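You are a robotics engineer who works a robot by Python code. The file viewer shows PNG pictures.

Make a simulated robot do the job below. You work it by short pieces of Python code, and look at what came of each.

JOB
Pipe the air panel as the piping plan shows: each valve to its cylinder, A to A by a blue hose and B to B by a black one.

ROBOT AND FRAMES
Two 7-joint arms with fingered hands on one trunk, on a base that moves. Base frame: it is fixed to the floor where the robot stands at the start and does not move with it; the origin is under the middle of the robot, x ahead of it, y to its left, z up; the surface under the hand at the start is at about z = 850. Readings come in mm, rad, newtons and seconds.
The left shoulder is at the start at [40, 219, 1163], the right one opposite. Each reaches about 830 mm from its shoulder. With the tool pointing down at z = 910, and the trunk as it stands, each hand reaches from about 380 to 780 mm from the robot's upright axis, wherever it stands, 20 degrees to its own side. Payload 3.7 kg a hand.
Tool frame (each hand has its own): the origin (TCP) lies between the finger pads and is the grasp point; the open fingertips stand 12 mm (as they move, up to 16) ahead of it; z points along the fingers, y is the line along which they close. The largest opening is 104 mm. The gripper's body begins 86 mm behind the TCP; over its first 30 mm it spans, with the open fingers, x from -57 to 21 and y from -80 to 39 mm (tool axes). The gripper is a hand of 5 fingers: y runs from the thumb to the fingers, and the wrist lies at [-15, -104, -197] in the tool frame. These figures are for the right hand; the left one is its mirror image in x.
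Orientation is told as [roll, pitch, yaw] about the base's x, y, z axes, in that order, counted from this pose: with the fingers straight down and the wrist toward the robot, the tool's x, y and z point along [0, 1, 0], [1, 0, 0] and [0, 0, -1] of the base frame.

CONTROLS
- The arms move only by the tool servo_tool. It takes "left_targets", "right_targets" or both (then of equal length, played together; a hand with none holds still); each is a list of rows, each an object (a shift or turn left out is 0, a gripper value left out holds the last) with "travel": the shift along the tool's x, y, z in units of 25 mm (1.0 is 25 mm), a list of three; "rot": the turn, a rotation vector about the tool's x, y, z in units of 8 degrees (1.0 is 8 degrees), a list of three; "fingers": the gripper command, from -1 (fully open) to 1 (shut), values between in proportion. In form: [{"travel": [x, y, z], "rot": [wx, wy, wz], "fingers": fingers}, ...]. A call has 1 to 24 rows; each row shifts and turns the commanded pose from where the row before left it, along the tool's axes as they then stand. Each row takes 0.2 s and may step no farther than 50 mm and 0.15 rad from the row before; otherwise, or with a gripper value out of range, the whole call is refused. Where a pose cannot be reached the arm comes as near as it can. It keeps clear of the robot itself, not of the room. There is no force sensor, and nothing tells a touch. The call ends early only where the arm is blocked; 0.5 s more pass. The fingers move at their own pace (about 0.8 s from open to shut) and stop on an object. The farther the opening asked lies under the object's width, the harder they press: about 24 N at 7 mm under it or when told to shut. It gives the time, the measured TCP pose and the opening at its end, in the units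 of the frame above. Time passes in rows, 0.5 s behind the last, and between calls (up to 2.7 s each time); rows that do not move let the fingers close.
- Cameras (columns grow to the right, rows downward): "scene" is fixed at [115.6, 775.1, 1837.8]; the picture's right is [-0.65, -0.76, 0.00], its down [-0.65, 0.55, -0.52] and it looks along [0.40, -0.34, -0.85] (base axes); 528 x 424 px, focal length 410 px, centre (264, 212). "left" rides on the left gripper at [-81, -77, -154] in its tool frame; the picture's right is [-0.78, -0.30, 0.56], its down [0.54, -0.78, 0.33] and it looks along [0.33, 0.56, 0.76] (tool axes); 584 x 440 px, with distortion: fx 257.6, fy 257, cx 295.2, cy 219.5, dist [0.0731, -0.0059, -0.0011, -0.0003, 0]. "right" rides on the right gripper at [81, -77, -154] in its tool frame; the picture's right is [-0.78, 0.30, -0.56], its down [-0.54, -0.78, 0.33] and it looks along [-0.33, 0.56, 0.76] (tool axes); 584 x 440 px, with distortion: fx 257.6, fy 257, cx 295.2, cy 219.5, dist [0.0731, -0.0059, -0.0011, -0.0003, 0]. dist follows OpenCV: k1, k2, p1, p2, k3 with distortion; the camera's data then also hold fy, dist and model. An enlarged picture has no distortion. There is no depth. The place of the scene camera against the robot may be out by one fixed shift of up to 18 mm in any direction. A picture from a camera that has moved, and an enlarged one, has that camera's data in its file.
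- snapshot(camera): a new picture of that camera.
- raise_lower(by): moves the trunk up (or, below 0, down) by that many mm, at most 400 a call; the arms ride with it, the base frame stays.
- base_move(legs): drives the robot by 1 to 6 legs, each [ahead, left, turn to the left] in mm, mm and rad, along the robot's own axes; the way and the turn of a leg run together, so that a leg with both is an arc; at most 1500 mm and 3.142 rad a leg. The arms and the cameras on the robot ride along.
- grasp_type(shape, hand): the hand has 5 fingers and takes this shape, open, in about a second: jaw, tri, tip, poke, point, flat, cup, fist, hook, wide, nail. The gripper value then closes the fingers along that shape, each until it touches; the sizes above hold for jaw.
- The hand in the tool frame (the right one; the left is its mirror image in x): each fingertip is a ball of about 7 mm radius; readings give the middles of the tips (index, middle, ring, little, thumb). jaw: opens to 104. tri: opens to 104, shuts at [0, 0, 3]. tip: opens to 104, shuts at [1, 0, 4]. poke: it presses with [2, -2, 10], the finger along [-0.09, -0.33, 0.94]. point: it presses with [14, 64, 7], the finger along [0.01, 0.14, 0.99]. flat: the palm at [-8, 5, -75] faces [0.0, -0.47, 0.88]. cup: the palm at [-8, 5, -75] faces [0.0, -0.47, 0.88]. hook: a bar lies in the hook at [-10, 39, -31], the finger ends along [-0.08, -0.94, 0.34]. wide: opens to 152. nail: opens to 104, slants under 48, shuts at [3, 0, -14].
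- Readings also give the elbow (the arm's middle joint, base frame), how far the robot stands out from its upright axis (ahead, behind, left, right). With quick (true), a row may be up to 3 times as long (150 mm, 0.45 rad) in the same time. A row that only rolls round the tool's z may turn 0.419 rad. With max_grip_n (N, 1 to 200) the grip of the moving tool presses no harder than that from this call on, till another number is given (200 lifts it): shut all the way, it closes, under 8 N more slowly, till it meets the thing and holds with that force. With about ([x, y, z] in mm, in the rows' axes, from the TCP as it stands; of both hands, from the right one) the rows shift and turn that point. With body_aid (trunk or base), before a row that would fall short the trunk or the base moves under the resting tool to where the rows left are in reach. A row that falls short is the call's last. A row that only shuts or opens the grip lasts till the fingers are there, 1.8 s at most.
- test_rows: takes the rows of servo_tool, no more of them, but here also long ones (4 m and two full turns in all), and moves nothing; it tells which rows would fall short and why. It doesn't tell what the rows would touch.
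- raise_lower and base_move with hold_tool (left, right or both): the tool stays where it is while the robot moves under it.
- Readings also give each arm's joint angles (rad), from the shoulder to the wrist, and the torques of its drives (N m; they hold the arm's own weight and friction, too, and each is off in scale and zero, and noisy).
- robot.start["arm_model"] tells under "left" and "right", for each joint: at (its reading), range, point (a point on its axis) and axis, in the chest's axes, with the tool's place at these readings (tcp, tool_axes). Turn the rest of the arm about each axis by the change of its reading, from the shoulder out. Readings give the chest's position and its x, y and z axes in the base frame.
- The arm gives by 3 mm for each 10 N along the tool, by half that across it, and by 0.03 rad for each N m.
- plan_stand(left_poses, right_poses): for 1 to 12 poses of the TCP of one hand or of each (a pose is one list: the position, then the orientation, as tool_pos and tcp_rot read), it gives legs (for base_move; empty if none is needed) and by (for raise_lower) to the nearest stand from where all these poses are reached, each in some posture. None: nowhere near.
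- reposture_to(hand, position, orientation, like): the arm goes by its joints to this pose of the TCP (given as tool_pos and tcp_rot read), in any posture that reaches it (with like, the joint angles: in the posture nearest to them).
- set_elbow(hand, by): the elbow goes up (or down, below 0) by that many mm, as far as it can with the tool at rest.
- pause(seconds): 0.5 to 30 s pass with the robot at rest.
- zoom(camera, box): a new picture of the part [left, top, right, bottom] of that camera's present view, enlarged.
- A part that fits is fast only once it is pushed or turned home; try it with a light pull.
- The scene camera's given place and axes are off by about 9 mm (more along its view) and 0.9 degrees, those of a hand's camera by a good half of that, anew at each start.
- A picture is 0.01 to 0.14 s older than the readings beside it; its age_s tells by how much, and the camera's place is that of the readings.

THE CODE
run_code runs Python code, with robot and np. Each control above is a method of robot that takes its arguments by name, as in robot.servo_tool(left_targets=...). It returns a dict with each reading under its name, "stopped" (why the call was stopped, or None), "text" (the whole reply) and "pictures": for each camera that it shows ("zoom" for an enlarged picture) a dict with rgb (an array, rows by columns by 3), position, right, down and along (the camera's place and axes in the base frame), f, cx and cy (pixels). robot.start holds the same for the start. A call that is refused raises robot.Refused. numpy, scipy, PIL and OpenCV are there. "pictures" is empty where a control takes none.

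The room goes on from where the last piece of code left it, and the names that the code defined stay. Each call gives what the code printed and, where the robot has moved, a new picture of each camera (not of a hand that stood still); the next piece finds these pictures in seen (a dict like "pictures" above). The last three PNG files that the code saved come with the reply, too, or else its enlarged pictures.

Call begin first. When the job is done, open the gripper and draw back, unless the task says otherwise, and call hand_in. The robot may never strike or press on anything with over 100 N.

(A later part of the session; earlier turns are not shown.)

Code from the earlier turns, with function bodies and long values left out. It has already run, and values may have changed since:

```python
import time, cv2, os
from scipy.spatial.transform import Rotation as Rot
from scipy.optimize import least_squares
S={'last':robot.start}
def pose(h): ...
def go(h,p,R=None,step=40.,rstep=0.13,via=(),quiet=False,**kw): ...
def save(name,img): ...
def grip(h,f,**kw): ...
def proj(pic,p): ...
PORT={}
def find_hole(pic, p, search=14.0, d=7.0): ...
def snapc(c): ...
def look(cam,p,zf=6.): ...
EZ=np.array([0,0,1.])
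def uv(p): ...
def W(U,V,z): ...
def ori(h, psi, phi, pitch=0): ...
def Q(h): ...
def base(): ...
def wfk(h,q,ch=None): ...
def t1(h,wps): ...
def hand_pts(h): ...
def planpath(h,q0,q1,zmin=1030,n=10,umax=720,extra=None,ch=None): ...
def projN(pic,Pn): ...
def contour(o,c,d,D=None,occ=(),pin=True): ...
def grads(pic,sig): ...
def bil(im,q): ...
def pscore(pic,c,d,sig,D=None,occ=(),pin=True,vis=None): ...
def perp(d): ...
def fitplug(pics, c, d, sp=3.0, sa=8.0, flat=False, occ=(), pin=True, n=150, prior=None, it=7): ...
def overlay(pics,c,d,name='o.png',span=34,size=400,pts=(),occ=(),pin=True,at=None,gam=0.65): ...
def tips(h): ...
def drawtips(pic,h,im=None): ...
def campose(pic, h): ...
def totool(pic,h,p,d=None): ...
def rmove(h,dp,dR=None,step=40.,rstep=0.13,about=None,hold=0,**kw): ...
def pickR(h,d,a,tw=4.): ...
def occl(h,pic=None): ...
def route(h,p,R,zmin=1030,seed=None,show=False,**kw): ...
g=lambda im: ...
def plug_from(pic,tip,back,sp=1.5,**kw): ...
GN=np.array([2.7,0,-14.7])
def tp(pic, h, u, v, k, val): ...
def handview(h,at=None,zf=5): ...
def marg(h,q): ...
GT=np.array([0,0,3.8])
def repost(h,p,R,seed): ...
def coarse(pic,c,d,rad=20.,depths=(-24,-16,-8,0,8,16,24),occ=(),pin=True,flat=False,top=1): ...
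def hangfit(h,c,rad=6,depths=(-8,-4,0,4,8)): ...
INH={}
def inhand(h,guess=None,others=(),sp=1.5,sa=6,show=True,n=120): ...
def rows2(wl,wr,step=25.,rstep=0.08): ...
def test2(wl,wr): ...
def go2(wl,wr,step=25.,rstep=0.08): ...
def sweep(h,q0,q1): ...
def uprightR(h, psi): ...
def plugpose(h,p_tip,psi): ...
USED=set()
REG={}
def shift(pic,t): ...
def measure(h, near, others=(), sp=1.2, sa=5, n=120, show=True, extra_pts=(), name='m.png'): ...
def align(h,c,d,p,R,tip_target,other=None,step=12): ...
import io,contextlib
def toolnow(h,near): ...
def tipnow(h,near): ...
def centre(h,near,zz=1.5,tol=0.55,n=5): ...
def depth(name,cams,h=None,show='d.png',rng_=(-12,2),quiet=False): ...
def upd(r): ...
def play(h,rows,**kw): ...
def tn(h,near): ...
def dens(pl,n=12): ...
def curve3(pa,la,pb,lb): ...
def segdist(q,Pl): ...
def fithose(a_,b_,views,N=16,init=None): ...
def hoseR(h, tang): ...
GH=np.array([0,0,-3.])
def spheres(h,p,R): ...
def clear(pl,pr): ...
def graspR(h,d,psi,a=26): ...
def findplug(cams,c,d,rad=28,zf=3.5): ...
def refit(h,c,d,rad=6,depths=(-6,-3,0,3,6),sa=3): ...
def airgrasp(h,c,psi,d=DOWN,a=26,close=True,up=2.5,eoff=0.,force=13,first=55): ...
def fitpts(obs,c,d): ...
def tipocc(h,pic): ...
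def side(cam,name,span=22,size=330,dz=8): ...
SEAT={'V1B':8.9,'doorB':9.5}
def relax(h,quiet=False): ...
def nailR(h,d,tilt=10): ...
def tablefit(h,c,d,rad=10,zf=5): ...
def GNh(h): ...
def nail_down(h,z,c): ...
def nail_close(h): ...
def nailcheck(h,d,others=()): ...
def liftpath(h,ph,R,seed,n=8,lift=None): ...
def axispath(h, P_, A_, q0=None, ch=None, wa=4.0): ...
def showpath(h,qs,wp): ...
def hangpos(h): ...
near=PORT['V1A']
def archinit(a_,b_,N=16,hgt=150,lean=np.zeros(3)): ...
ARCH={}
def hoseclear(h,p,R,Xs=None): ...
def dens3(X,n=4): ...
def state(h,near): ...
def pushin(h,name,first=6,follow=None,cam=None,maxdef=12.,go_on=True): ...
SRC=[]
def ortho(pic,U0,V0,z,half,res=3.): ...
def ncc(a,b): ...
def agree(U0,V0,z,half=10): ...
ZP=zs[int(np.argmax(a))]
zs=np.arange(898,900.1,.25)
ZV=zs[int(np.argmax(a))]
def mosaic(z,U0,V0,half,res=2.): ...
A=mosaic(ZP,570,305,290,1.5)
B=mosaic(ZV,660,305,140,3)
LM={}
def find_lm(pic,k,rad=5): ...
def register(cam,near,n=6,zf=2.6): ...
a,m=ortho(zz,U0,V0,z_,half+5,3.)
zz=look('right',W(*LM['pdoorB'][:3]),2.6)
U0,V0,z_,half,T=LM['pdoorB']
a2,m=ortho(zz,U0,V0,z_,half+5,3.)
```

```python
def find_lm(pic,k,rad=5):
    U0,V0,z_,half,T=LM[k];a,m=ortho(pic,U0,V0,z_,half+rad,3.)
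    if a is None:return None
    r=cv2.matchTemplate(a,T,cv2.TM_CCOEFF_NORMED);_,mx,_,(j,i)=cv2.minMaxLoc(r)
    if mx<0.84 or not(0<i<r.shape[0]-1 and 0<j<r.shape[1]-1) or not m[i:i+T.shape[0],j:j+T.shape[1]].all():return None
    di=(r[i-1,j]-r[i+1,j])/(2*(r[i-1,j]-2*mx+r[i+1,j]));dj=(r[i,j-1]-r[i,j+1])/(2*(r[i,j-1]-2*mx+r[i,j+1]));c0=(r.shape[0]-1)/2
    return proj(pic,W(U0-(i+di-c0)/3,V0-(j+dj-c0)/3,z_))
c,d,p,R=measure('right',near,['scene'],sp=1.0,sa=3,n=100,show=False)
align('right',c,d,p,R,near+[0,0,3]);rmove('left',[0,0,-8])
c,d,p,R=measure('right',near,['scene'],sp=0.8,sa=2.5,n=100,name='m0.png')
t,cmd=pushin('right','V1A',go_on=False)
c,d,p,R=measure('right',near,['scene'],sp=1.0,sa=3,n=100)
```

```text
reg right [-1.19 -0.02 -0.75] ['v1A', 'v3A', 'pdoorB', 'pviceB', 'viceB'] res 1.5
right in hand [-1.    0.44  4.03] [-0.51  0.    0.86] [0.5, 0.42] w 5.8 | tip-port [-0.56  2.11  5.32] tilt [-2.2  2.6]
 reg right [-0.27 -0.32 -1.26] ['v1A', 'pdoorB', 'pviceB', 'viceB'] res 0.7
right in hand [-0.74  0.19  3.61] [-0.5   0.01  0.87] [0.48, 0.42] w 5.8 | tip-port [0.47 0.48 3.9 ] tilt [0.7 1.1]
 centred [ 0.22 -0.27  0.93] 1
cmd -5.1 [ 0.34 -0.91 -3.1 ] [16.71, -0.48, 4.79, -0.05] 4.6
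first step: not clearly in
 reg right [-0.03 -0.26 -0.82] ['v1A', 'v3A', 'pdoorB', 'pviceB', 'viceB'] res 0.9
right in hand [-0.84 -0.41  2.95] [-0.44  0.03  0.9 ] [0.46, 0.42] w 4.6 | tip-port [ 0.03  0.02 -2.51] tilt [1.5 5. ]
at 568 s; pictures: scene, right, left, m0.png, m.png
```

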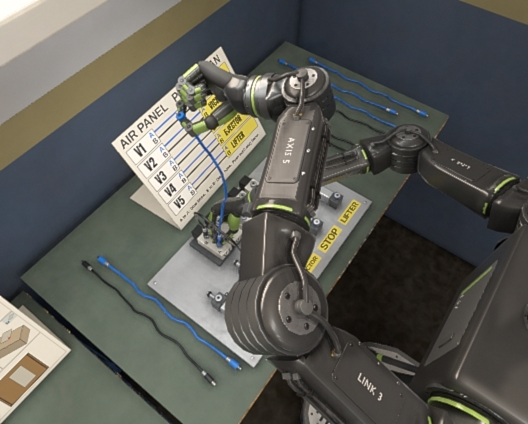

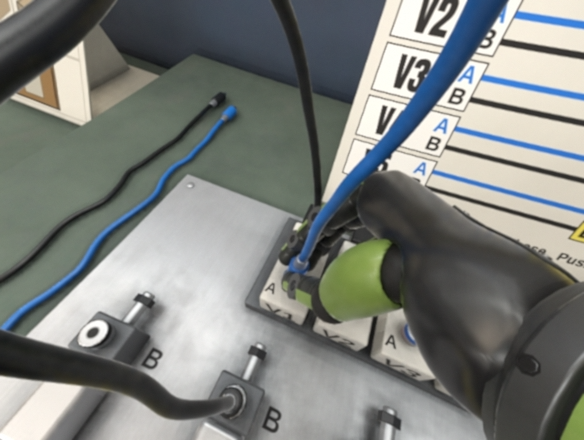

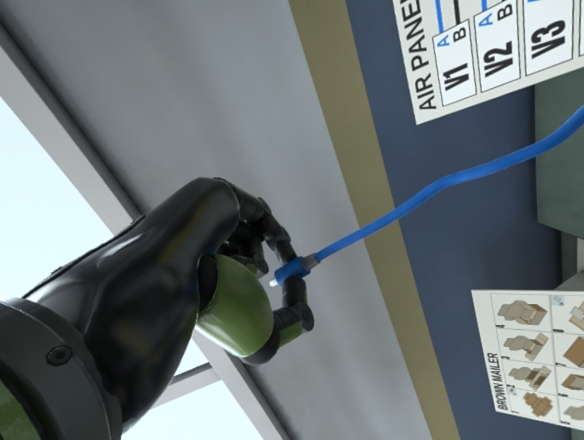

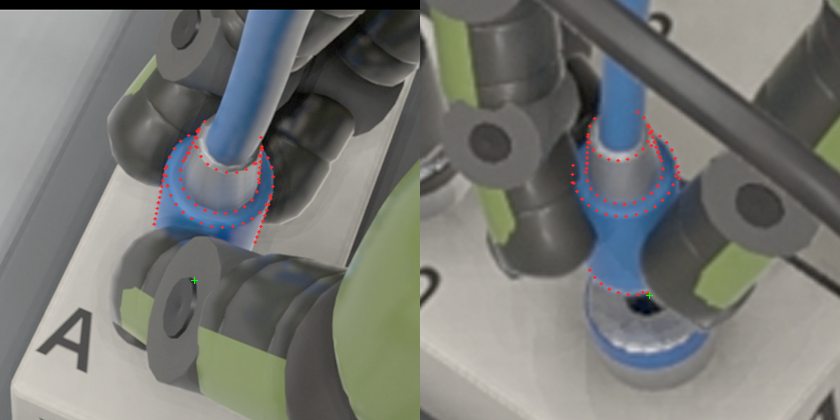

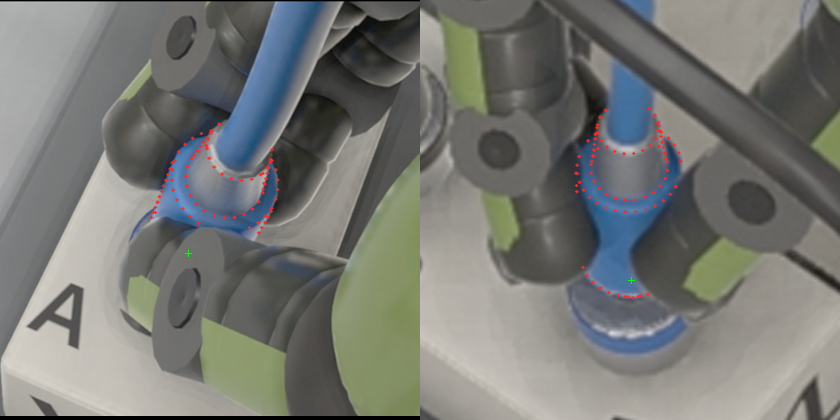

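```python
def track(h,name,others,sp=1.2,sa=4,name_png=None,n=70):
    # held plug with its pin in the port: the axis is kept near the hole
    near=PORT[name];ct,dt=INH[h]
    with contextlib.redirect_stdout(io.StringIO()):t=register(h,near)
    p,R=pose(h);z=shift(look(h,p+R@ct,6),t);p,R=campose(z,h);oc=tipocc(h,z);pics=[z]
    for o in others:
        if o!='scene' and S.get('regt_'+o)!=tuple(np.round(pose(o)[0]/4)):
            with contextlib.redirect_stdout(io.StringIO()):register(o,near)
        to=REG.get(o,np.zeros(3)) if o!='scene' else np.zeros(3);pics.append(shift(look(o,p+R@ct-to,6),to))
    def prior(c,d):
        q=c+d*(near[2]-1.5-c[2])/d[2];return 0.02*np.sum((q-near)[:2]**2)
    c,d,s=fitplug(pics,p+R@ct,R@dt,sp=sp,sa=sa,occ=oc,n=n,prior=prior,it=6)
    INH[h]=totool(z,h,c,d)
    if name_png:overlay(pics,c,d,size=400,span=26,occ=oc,name=name_png)
    return c,d,p,R,s
def pushhome(h,name,others,cmd,force=12,maxdef=11.5,steps=(3.5,3.5,3.5,3.5,3,3,2.5,2.5)):
    near=PORT[name]
    if force:grip(h,1.0,max_grip_n=force)
    c,d,p,R,s=track(h,name,others);z0=(p+R@GT)[2]-(c+20.5*d-near)[2];dp0=None
    for dz in steps:
        lat=(near-c)*[1,1,0]*0.9;n_=np.linalg.norm(lat)
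        if n_>2:lat*=2/n_
        rmove(h,lat+[0,0,-dz],step=2);cmd-=dz
        c,d,p,R,s=track(h,name,others,name_png='m.png');hz=(p+R@GT)[2]-z0
        print('cmd %.1f hand %.1f depth %.1f'%(cmd,hz,-(c+20.5*d-near)[2]),'tilt',np.degrees(uv(d)[:2]).round(1),'a %.0f'%np.degrees(np.arcsin(abs(INH[h][1][0]))),s,S['last'][h+'_grip_width'],S['last'][h+'_joint torques'][:2])
        if hz-cmd>maxdef:break
        if abs(d[2])<np.cos(np.radians(9)):print('leaning too much');break
    S['defl']=hz-cmd;return c,d
c,d=pushhome('right','V1A',['scene'],cmd)
```

```text
cmd -8.6 hand -4.5 depth 4.3 tilt [-1.4  2.7] a 28 [0.47, 0.41] 5.7 [16.78, -0.82]
cmd -12.1 hand -5.8 depth 4.8 tilt [-2.3  1.2] a 29 [0.48, 0.41] 5.8 [13.67, -1.05]
cmd -15.6 hand -6.9 depth 5.7 tilt [-1.6  0. ] a 31 [0.5, 0.41] 5.5 [11.53, -1.3]
cmd -19.1 hand -9.0 depth 7.2 tilt [-0.8 -0.3] a 31 [0.48, 0.41] 6.3 [10.43, -0.79]
cmd -22.1 hand -9.9 depth 7.8 tilt [-2.7  1. ] a 30 [0.51, 0.36] 6.6 [9.49, -1.19]
at 572 s; pictures: scene, right, m.png
```

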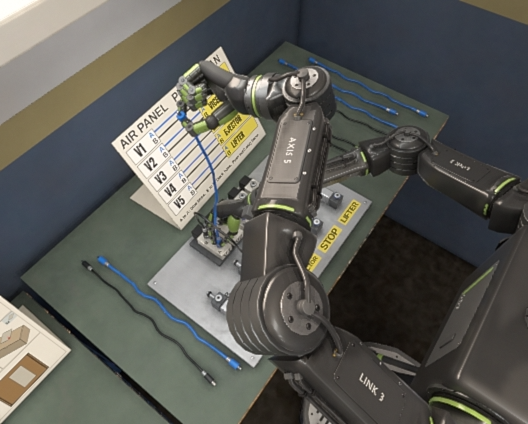

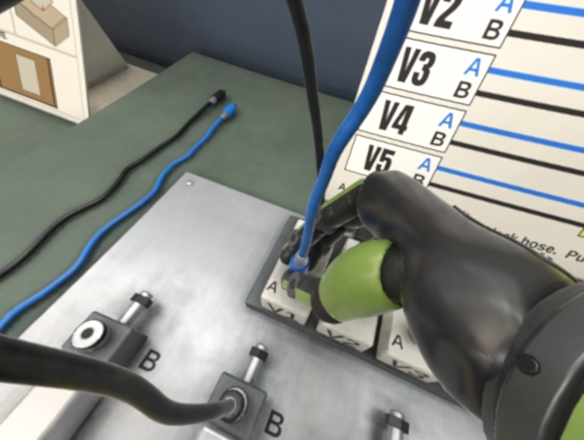

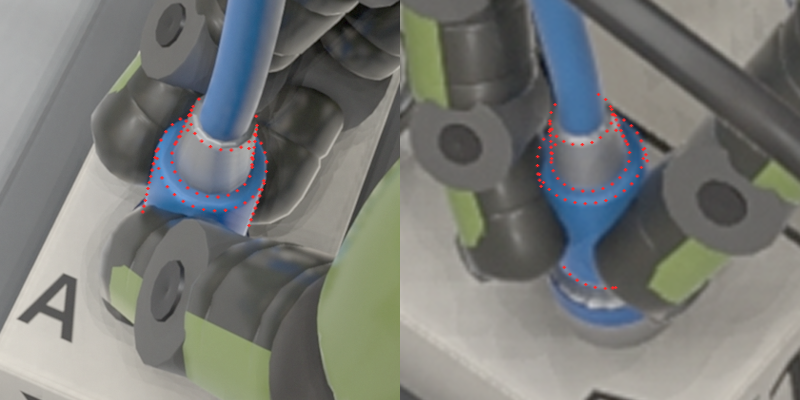

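```python
d0=S['defl']
for dz in(2.5,2.5):
    lat=(near-c)*[1,1,0]*0.9;rmove('right',lat+[0,0,-dz],step=2);d0+=dz*.7
    c,d,p,R,s=track('right','V1A',['scene']);print('depth %.1f'%-(c+20.5*d-near)[2],np.degrees(uv(d)[:2]).round(1),s,S['last']['right_joint torques'][:2])
def release(h,defl,back=45,up=30,op=0.45):
    rmove(h,[0,0,max(0,defl-3)],step=4);grip(h,op,max_grip_n=10)
    p,R=pose(h);eh=np.cross(R[:,1],EZ)*(1 if h=='left' else -1);eh/=np.linalg.norm(eh)
    rmove(h,-eh*22+[0,0,8],step=10);rmove(h,-eh*(back-22)+[0,0,up-8],step=15)
release('right',d0)
dp,c,d=depth('V1A',['right','scene'],None,show='d0.png',rng_=(-10.5,-3))
```

```text
depth 8.6 [-3.4 -0.1] [0.5, 0.4] [7.78, -1.05]
depth 8.8 [-3.5 -0.1] [0.5, 0.39] [5.44, -2.27]
V1A depth 8.9 tilt [0.  0.4] off [ 0.2 -0.1] [0.46, 0.44]
at 579 s; pictures: scene, right, d0.png
```

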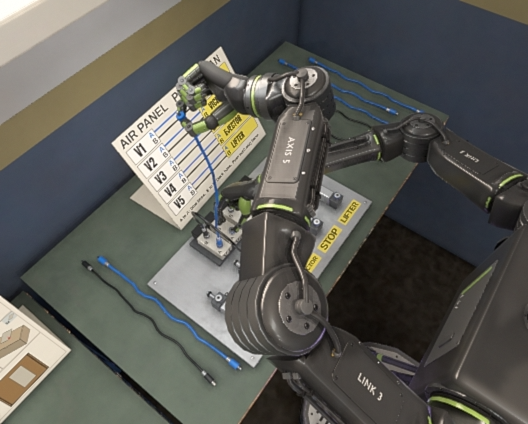

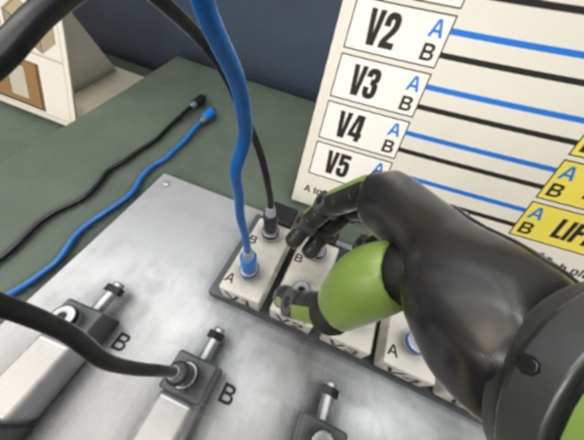

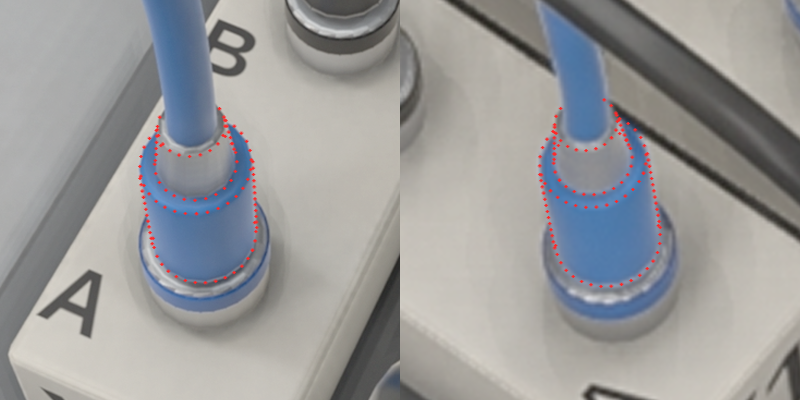

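```python
SEAT['V1A']=8.9
def minrot(a,b):
    a=a/np.linalg.norm(a);b=b/np.linalg.norm(b);ax=np.cross(a,b);n=np.linalg.norm(ax);return Rot.from_rotvec(ax/max(n,1e-9)*np.arctan2(n,a@b)).as_matrix()
def sideR(h,tang,azim):
    # index side along the tangent, fingers pointing to about this azimuth (panel degrees)
    t=tang/np.linalg.norm(tang);z=W(np.cos(np.radians(azim)),np.sin(np.radians(azim)),0);z=z-(z@t)*t;z/=np.linalg.norm(z)
    x=t if h=='right' else -t;return np.array([x,np.cross(z,x),z]).T
fer=PORT['V1A']+[0,0,33];pL=W(495,420,1335);tang=(pL-fer)/np.linalg.norm(pL-fer)
pl,Rl=pose('left');Rl2=minrot(-Rl[:,0],-tang)@Rl
print(t1('left',[(pL,Rl2)]))
hp=fer+tang*215
for az in(60,75,90):
    Rh=sideR('right',tang,az);print(az,t1('right',[(W(570,280,1060),ori('right',0,50)),(hp-Rh[:,2]*80,Rh),(hp,Rh)]),clear((pL,Rl2),(hp,Rh)),hoseclear('right',hp,Rh))
```

```text
every row is in reach
60 every row is in reach (-30, (np.int64(10), np.int64(10))) [ 51  72  56  96  74  55  70  84 114 152 201 186]
75 every row is in reach (2, (np.int64(10), np.int64(10))) [ 51  71  57  98  80  60  79  95 126 165 211 197]
90 every row is in reach (43, (np.int64(10), np.int64(10))) [ 51  69  55  96  83  66  86 102 138 178 218 207]
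at 579 s; pictures: scene
```

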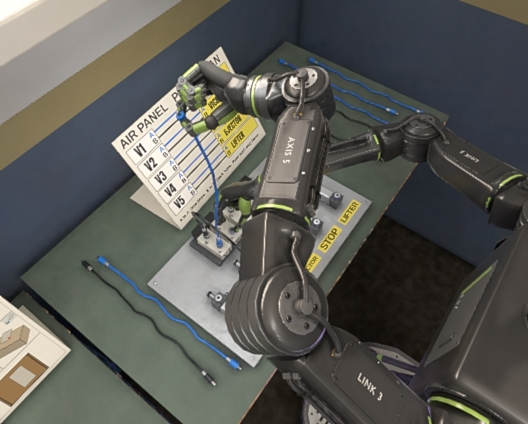

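```python
import inspect
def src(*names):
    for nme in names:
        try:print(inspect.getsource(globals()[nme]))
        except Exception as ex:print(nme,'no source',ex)
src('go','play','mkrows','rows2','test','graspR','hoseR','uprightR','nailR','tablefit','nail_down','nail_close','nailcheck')
print(GN,GT,GH)
```

```text
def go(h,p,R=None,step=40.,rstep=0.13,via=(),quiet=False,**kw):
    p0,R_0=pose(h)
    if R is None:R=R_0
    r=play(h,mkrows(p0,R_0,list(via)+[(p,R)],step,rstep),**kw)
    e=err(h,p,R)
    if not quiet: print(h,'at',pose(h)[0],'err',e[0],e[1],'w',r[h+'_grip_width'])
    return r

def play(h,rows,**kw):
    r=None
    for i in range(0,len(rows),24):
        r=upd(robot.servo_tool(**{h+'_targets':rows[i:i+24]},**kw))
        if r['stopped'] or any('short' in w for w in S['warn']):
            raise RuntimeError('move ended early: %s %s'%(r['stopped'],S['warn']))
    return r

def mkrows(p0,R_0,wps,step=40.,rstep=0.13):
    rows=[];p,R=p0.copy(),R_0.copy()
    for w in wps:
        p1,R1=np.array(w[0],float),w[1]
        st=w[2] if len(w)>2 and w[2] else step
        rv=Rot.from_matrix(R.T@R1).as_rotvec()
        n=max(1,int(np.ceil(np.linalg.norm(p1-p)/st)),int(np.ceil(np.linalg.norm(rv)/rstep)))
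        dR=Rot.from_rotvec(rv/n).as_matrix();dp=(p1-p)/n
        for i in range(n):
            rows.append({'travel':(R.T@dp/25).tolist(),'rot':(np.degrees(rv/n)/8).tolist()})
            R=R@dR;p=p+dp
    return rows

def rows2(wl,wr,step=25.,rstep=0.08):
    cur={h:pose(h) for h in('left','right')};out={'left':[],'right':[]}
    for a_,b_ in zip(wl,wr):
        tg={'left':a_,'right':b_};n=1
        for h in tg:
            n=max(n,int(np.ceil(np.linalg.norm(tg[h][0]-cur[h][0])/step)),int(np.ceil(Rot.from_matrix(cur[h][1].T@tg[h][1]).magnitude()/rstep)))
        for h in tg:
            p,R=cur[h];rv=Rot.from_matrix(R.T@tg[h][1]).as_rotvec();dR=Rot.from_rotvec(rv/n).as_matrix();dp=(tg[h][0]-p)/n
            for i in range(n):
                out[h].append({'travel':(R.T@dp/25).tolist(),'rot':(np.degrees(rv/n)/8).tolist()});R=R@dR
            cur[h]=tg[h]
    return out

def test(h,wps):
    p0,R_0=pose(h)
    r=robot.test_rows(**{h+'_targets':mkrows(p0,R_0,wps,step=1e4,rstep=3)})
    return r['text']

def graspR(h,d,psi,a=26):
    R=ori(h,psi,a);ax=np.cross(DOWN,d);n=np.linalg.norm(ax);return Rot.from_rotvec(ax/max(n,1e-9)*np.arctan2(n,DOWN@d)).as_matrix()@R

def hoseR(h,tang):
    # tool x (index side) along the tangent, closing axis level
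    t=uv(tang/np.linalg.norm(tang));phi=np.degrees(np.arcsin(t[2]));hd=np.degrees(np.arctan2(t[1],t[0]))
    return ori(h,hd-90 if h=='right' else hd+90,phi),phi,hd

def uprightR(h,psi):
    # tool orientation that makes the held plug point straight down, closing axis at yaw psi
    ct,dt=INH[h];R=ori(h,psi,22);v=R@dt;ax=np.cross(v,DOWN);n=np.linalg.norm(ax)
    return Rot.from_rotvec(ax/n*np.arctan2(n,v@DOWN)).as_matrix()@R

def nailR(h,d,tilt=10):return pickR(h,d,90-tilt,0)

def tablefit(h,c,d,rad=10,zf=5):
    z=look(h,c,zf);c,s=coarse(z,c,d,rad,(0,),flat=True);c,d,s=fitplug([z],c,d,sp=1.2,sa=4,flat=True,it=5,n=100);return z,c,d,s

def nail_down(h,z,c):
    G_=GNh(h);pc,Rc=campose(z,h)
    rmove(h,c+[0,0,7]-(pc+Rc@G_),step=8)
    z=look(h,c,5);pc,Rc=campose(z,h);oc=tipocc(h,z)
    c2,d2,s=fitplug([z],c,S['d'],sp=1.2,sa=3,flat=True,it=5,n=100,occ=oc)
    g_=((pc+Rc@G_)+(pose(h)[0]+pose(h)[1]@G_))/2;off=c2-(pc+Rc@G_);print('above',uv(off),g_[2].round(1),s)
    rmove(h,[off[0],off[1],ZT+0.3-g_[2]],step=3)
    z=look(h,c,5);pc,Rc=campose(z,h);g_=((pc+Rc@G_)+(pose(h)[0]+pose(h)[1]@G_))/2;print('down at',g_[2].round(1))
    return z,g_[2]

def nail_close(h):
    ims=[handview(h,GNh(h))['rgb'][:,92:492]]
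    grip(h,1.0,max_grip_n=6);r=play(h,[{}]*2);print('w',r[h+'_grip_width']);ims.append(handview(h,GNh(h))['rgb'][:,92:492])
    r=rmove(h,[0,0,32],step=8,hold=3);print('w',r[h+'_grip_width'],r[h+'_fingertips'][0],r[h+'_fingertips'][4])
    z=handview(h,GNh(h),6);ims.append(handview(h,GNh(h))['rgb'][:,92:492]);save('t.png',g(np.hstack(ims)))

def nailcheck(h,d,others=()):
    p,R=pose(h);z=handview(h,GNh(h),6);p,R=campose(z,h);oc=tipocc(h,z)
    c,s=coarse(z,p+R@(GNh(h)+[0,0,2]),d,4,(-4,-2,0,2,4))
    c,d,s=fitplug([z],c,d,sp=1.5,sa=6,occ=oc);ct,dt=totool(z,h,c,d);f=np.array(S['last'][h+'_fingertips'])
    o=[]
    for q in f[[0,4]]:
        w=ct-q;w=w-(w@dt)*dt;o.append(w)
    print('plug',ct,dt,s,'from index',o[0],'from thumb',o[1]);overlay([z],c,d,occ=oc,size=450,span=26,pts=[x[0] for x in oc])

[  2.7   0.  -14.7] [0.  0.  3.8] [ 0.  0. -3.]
at 579 s; pictures: none, as the robot has not moved
```

```python
print(uv(pose('left')[0]),uv(pose('right')[0]),uv(base()[0]),Q('left'),Q('right'))
print(uv(pL),uv(tang),uv(fer),uv(hp))
z=snapc('scene');save('a.png',cv2.resize(g(z['rgb']),None,fx=2,fy=2,interpolation=cv2.INTER_CUBIC))
save('b.png',np.hstack([g(snapc('left')['rgb']),g(snapc('right')['rgb'])]))
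print(INH, list(ARCH))
```

```text
[ 660.67  430.87 1358.5 ] [642.63 363.62 952.8 ] [ 32.27 378.71   0.  ] [ 2.17  0.09 -1.72  1.27  0.89 -1.48  0.09] [ 1.31  0.5  -1.52  1.41  1.07 -0.68  1.16]
[ 495.  420. 1335.] [-0.35  0.03  0.94] [641.43 407.67 943.99] [ 566.06  414.02 1145.25]
{'left': (array([2.11, 0.99, 1.54]), array([ 0.17, -0.08,  0.98])), 'right': (array([0.63, 0.08, 0.64]), array([-0.51, -0.08,  0.86]))} ['1B']
at 579 s; pictures: a.png, b.png
```

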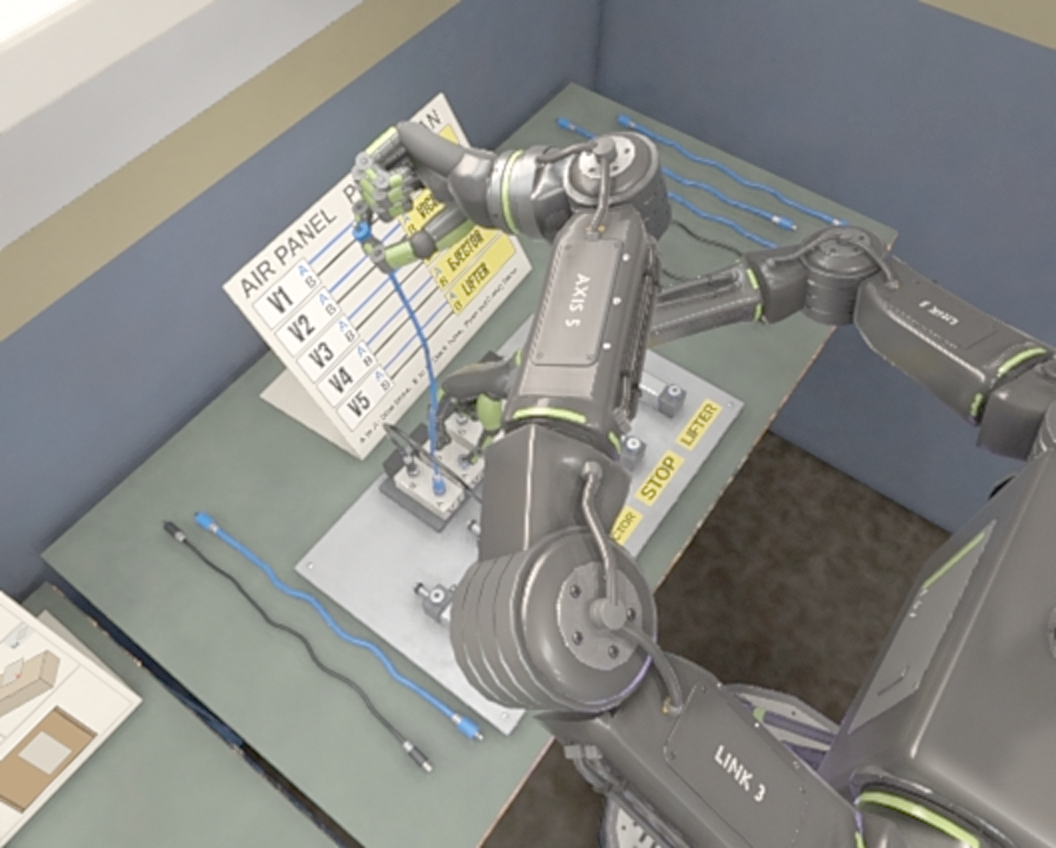

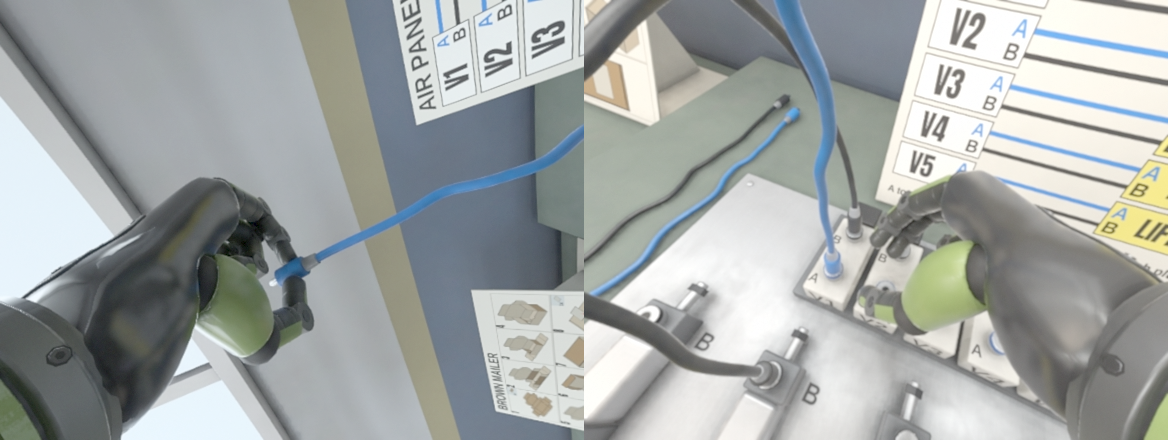

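```python
pr=W(570,280,1060);Rr=ori('right',0,50)
print(t1('right',[(pr,Rr)]))
print(hoseclear('right',pr,Rr))
go('right',pr,Rr,step=25)
print(t1('left',[(pL,Rl2)]))
go('left',pL,Rl2,step=20,rstep=0.08)
print(Q('left'),Q('right'))
z=snapc('scene');save('a.png',cv2.resize(g(z['rgb']),None,fx=2,fy=2,interpolation=cv2.INTER_CUBIC))
save('b.png',np.hstack([g(snapc('left')['rgb']),g(snapc('right')['rgb'])]))
```

```text
every row is in reach
[138 164 178 192 203 164 186 215 250 289 256 274]
right at [ 488.4  404.9 1060.3] err [ 1.38 -0.65 -0.3 ] [0.08 0.08 0.37] w 28.3
every row is in reach
left at [ 381.7  522.3 1335.9] err [ 2.73  0.8  -0.9 ] [-0.07  0.21 -0.2 ] w 4.1
[ 2.49 -0.14 -2.09  1.96  0.84 -2.02  0.84] [ 1.28  0.97 -1.36  1.89  1.23 -0.56  1.31]
at 584 s; pictures: scene, right, left, a.png, b.png
```

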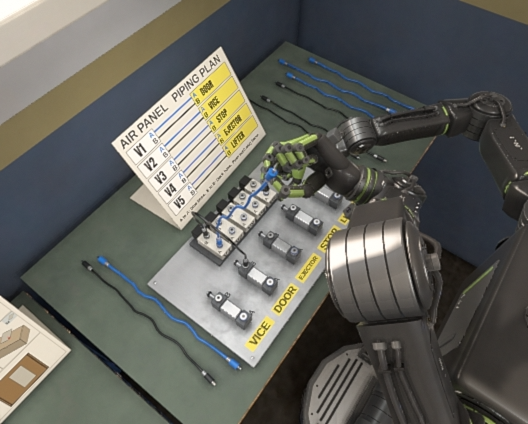

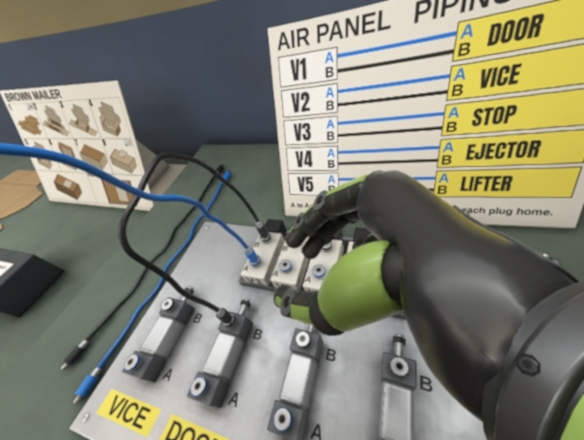

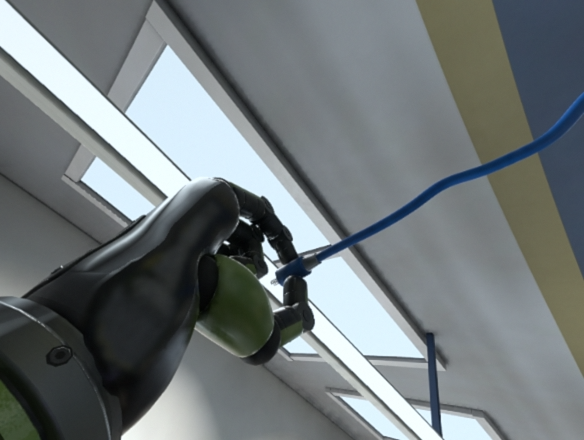

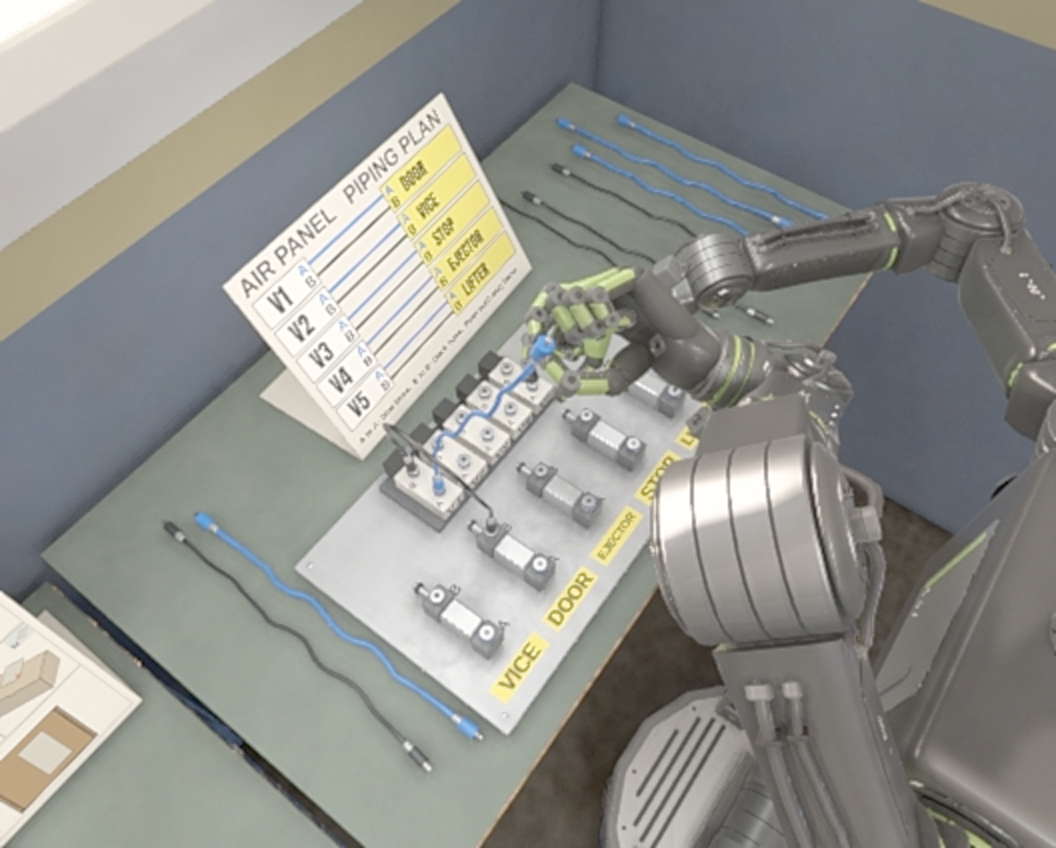

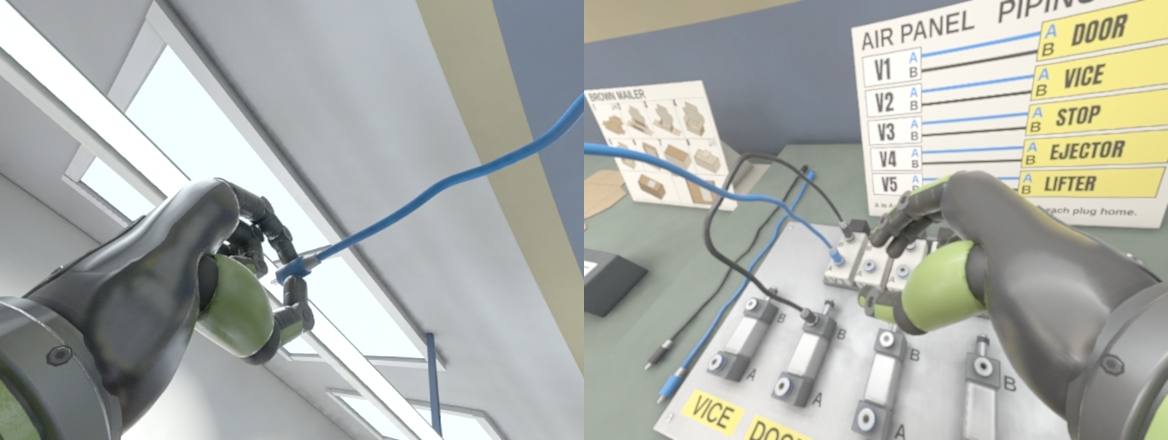

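```python
def bluepts(pic,X,w=25,col='blue'):
    im=pic['rgb'].astype(int);Hh,Ww=im.shape[:2]
    if col=='blue':m=(im[...,2]-im[...,0]>55)&(im[...,2]>im[...,1]+18)
    else:m=im.max(2)<60
    band=np.zeros((Hh,Ww),np.uint8);q=projN(pic,dens3(X));ok=((dens3(X)-pic['position'])@pic['along']>30)
    for a_,D_ in zip(q[ok],((dens3(X)-pic['position'])@pic['along'])[ok]):
        if -200<a_[0]<Ww+200 and -200<a_[1]<Hh+200:cv2.circle(band,(int(a_[0]),int(a_[1])),int(w*pic['f']/D_),1,-1)
    m=(m&(band>0)).astype(np.uint8);dt=cv2.distanceTransform(m,cv2.DIST_L2,3)
    ridge=(dt>=cv2.dilate(dt,np.ones((3,3)))-0.3)&(m>0)
    v,u=np.nonzero(ridge);return np.c_[u,v].astype(float)
def fitpts(a_,b_,views,init):
    def res(x):
        X=np.vstack([a_,x.reshape(-1,3),b_]);out=[np.diff(X,2,axis=0).ravel()/6]
        L=np.linalg.norm(np.diff(X,axis=0),axis=1);out.append((L-L.mean())/3)
        for pic,pts in views:
            V,i=segdist(pts,projN(pic,X));out.append((V*(((X[i]-pic['position'])@pic['along'])/pic['f'])[:,None]).ravel()/1.5*np.sqrt(60/len(pts)))
        return np.concatenate(out)
    s=least_squares(res,init.ravel(),loss='cauchy',f_scale=1.5,max_nfev=60);return np.vstack([a_,s.x.reshape(-1,3),b_])
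def drawX(pic,X,pts=None,k=1):
    im=np.ascontiguousarray(g(pic['rgb']))
    if pts is not None:
        for q in pts:cv2.circle(im,(int(q[0]),int(q[1])),1,(255,255,0),-1)
    for q in projN(pic,X):
        if np.all(np.abs(q)<3000):cv2.circle(im,(int(round(q[0])),int(round(q[1]))),2,(255,0,0),-1)
    return im
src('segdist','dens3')
p,R=pose('left');top=p+R@(GNh('left')+[-22,0,4]);X0=np.linspace(fer,top,17)
zs=look('scene',X0[8],3);zr=snapc('right');zl=snapc('left')
views=[(z,bluepts(z,X0,22)) for z in (zs,zr,zl)];print([len(v[1]) for v in views])
X=fitpts(fer,top,views,X0[1:-1]);print(np.array([uv(x) for x in X]).round(),np.linalg.norm(np.diff(X,axis=0),axis=1).sum())
ims=[drawX(z,X,pt) for z,pt in views];print([i.shape for i in ims])
save('a.png',np.hstack([cv2.resize(i,(584,440)) for i in ims]))
```

```text
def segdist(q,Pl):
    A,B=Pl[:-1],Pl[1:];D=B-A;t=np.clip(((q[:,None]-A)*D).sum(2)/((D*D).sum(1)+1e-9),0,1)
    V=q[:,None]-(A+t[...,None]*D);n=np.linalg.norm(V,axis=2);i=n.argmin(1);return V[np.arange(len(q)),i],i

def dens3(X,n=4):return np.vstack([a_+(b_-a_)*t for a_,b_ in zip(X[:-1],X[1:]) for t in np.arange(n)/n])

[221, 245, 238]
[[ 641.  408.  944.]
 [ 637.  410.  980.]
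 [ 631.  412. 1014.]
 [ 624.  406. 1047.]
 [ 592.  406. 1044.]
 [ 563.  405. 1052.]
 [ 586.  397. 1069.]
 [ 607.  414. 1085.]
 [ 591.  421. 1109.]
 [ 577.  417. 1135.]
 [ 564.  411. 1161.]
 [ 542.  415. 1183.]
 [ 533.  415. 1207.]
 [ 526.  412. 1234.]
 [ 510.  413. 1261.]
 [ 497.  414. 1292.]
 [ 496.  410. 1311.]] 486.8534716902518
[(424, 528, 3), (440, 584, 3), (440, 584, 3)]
at 584 s; pictures: a.png
```

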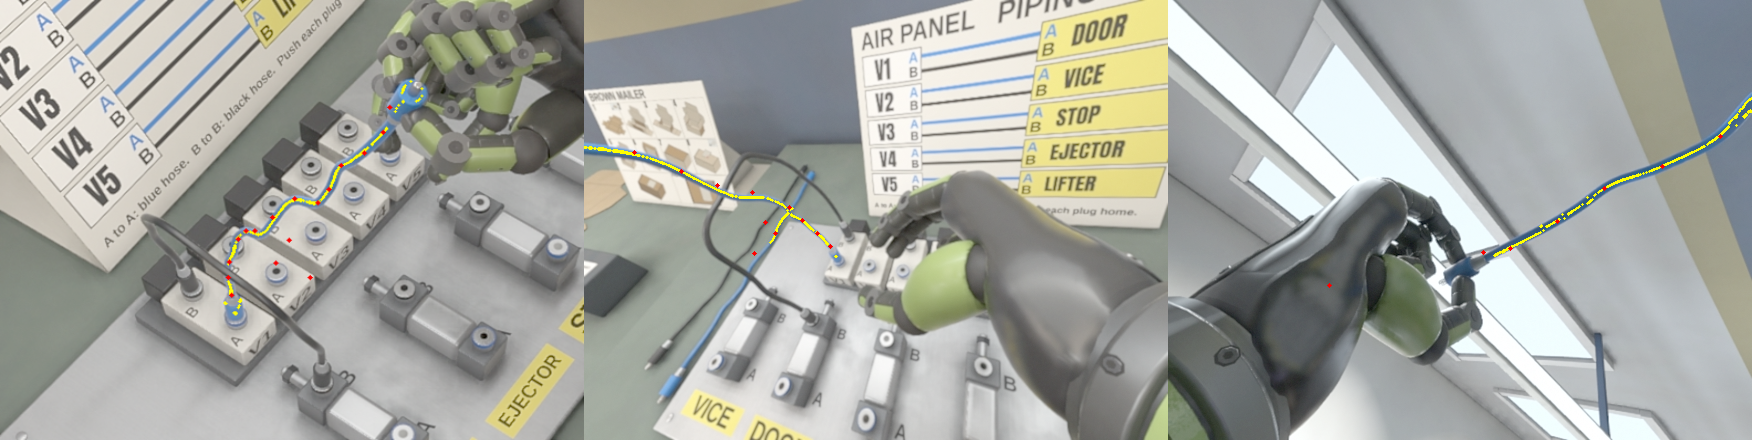

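```python
hp=W(568,413,1152);tg=W(-0.40,0.0,0.92);tg/=np.linalg.norm(tg)
Rh=sideR('right',tg,90);pg=hp-Rh@GH;pre=pg-Rh[:,2]*55
print(uv(pg),uv(pre),clear(pose('left'),(pg,Rh)),clear(pose('left'),(pre,Rh)),hoseclear('right',pg,Rh))
print(t1('right',[(pre,Rh),(pg,Rh)]))
p0,R0_=pose('right')
from scipy.spatial.transform import Slerp
def pathclear(h,wps,other=None,n=8):
    o='left' if h=='right' else 'right';po=other or pose(o);cur=pose(h);res=[]
    for w in wps:
        sl=Slerp([0,1],Rot.from_matrix([cur[1],w[1]]));m=[];hc=[]
        for t in np.linspace(0,1,n):
            P_=(cur[0]+(w[0]-cur[0])*t,sl(t).as_matrix());m.append(clear(P_,po)[0] if h=='left' else clear(po,P_)[0]);hc.append(hoseclear(h,*P_).min())
        res.append((min(m),int(min(hc))));cur=w
    return res
print(pathclear('right',[(pre,Rh),(pg,Rh)]))
```

```text
[ 568.  416. 1152.] [ 568.  361. 1152.] (46, (np.int64(10), np.int64(10))) (87, (np.int64(10), np.int64(10))) [ 56  73  56  98  82  66  84 100 134 173 216 204]
every row is in reach
[(87, 89), (46, 56)]
at 584 s; pictures: scene
```

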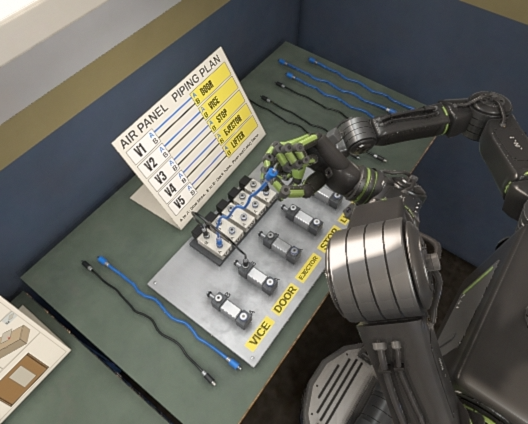

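```python
grip('right',0.25)
go('right',pre,Rh,step=25,rstep=0.1);print(Q('right'))
def hosefit(a_,b_,X0,cams,col='blue',w=14,show='a.png'):
    views=[]
    for cam in cams:
        z=look('scene',X0[len(X0)//2],3) if cam=='scene' else snapc(cam);pt=bluepts(z,X0,w,col)
        if len(pt)>10:views.append((z,pt))
    X=fitpts(a_,b_,views,X0[1:-1]);print(np.array([uv(x) for x in X]).round().astype(int).tolist(),np.linalg.norm(np.diff(X,axis=0),axis=1).sum().round())
    save(show,np.hstack([cv2.resize(drawX(z,X,pt),(584,440)) for z,pt in views]));return X
X0=X.copy();X0[3:7]=np.linspace(X[2],X[7],6)[1:-1]
X=hosefit(fer,top,X0,['scene','right','left'],w=10)
```

```text
right at [ 469.6  482.3 1150.5] err [-0.5   0.29  1.5 ] [-0.11  0.2  -0.12] w 36.9
[ 1.26  0.81 -1.58  1.75  1.29  0.44  1.26]
[[641, 408, 944], [640, 408, 969], [638, 412, 993], [627, 420, 1013], [633, 401, 1032], [623, 401, 1054], [606, 405, 1074], [595, 406, 1097], [586, 407, 1122], [577, 408, 1147], [566, 413, 1169], [546, 416, 1187], [537, 414, 1210], [531, 411, 1235], [516, 413, 1260], [503, 412, 1286], [496, 410, 1311]] 417.0
at 587 s; pictures: scene, right, a.png
```

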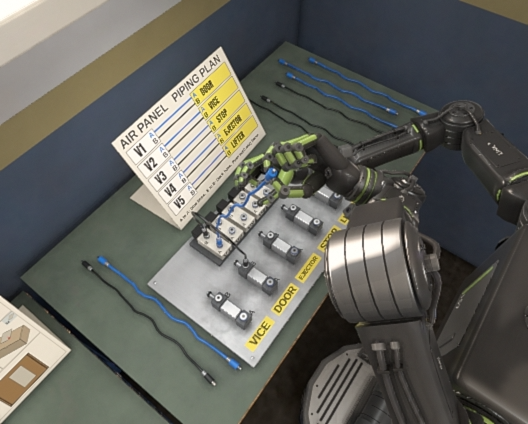

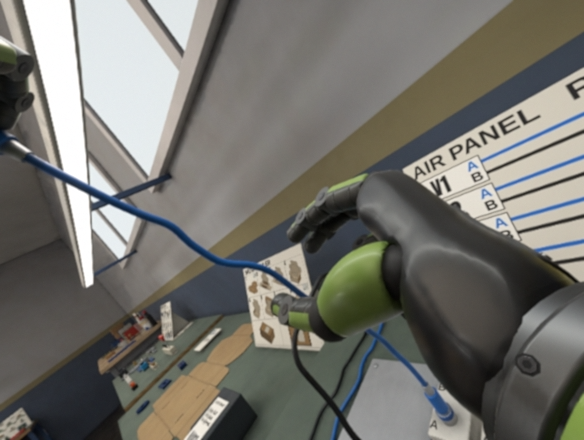

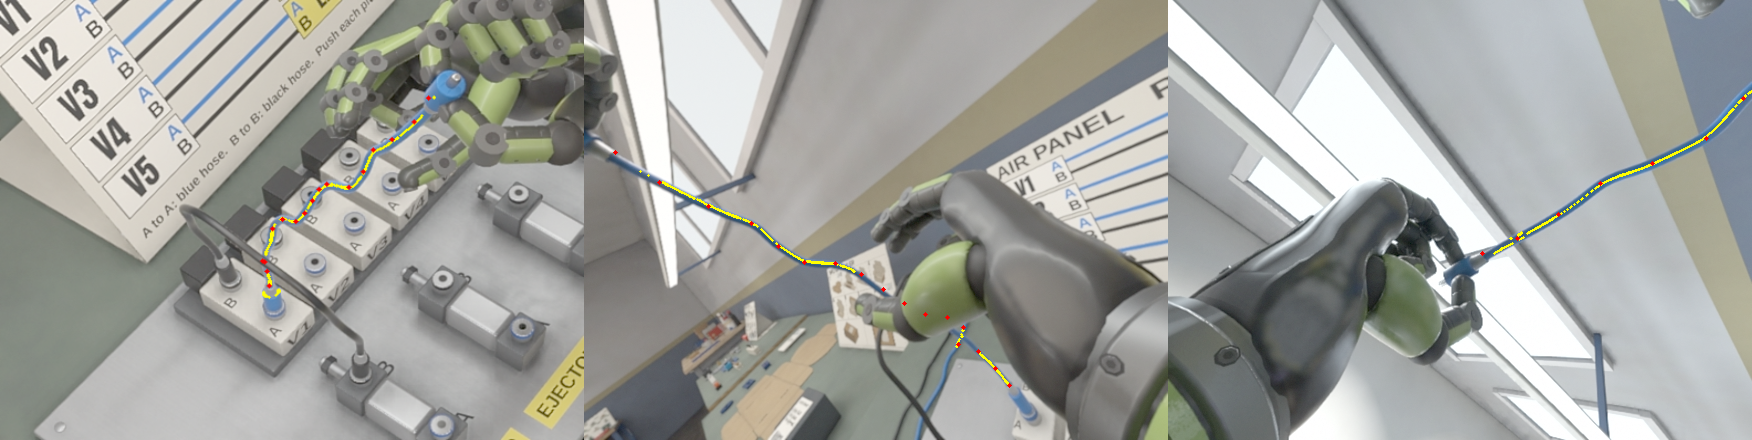

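```python
hp=W(578,408.5,1144);pg=hp-Rh@GH
go('right',pg-Rh[:,2]*25,Rh,step=15)
go('right',pg,Rh,step=10)
def gripview(h,at=GH,other=(),name='t.png'):
    p,R=pose(h);z=look(h,p+R@at,4);pc,Rc=campose(z,h);pts=[pc+Rc@(at+np.array([x,0,0])) for x in(-20,-10,0,10,20)]
    pics=[z]+[look(o,p+R@at,6) for o in other]
    overlay(pics,pts[2],None,span=45,size=480,pts=pts,name=name)
gripview('right',other=['scene'])
```

```text
right at [ 472.5  510.3 1145.2] err [ 0.43 -0.59 -1.2 ] [-0.16 -0.05 -0.11] w 36.9
right at [ 467.1  533.4 1144.2] err [ 0.05  0.63 -0.2 ] [ 0.17 -0.32 -0.22] w 36.9
at 589 s; pictures: scene, right, t.png
```

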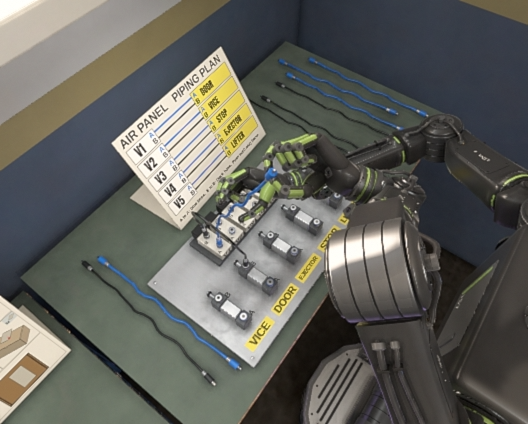

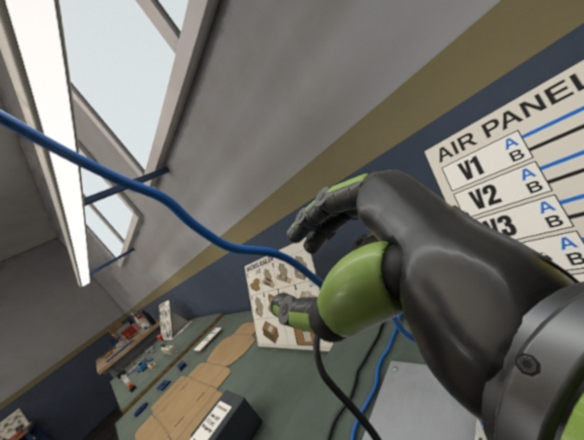

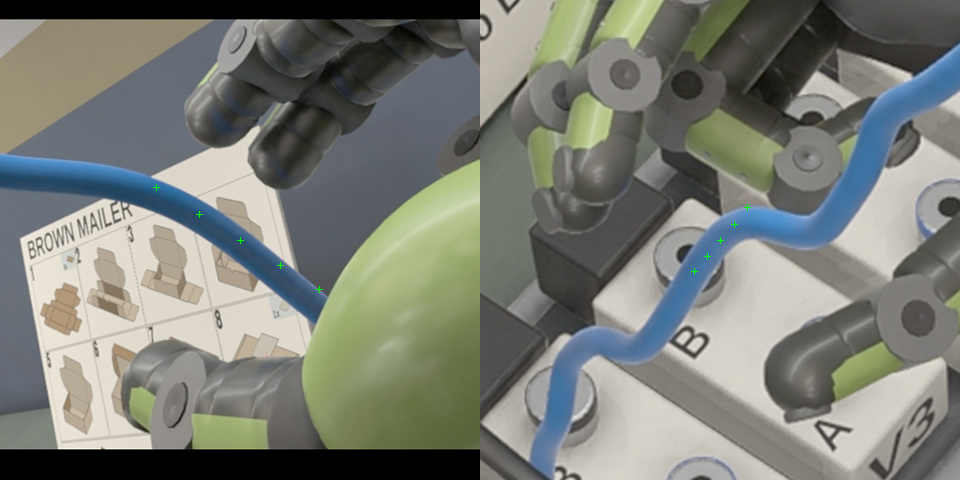

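```python
r=grip('right',1.0,max_grip_n=7.5);upd(robot.pause(seconds=1.0));print(S['last']['right_grip_width'],S['last']['right_fingertips'])
gripview('right',other=['scene'])
```

```text
0.0 [[9.4, 7.5, 6.5], [-8.7, 7.7, 6.7], [-24.1, -6.0, -64.1], [-36.4, -7.2, -69.1], [1.6, -8.0, 4.5]]
at 592 s; pictures: scene, right, t.png
```

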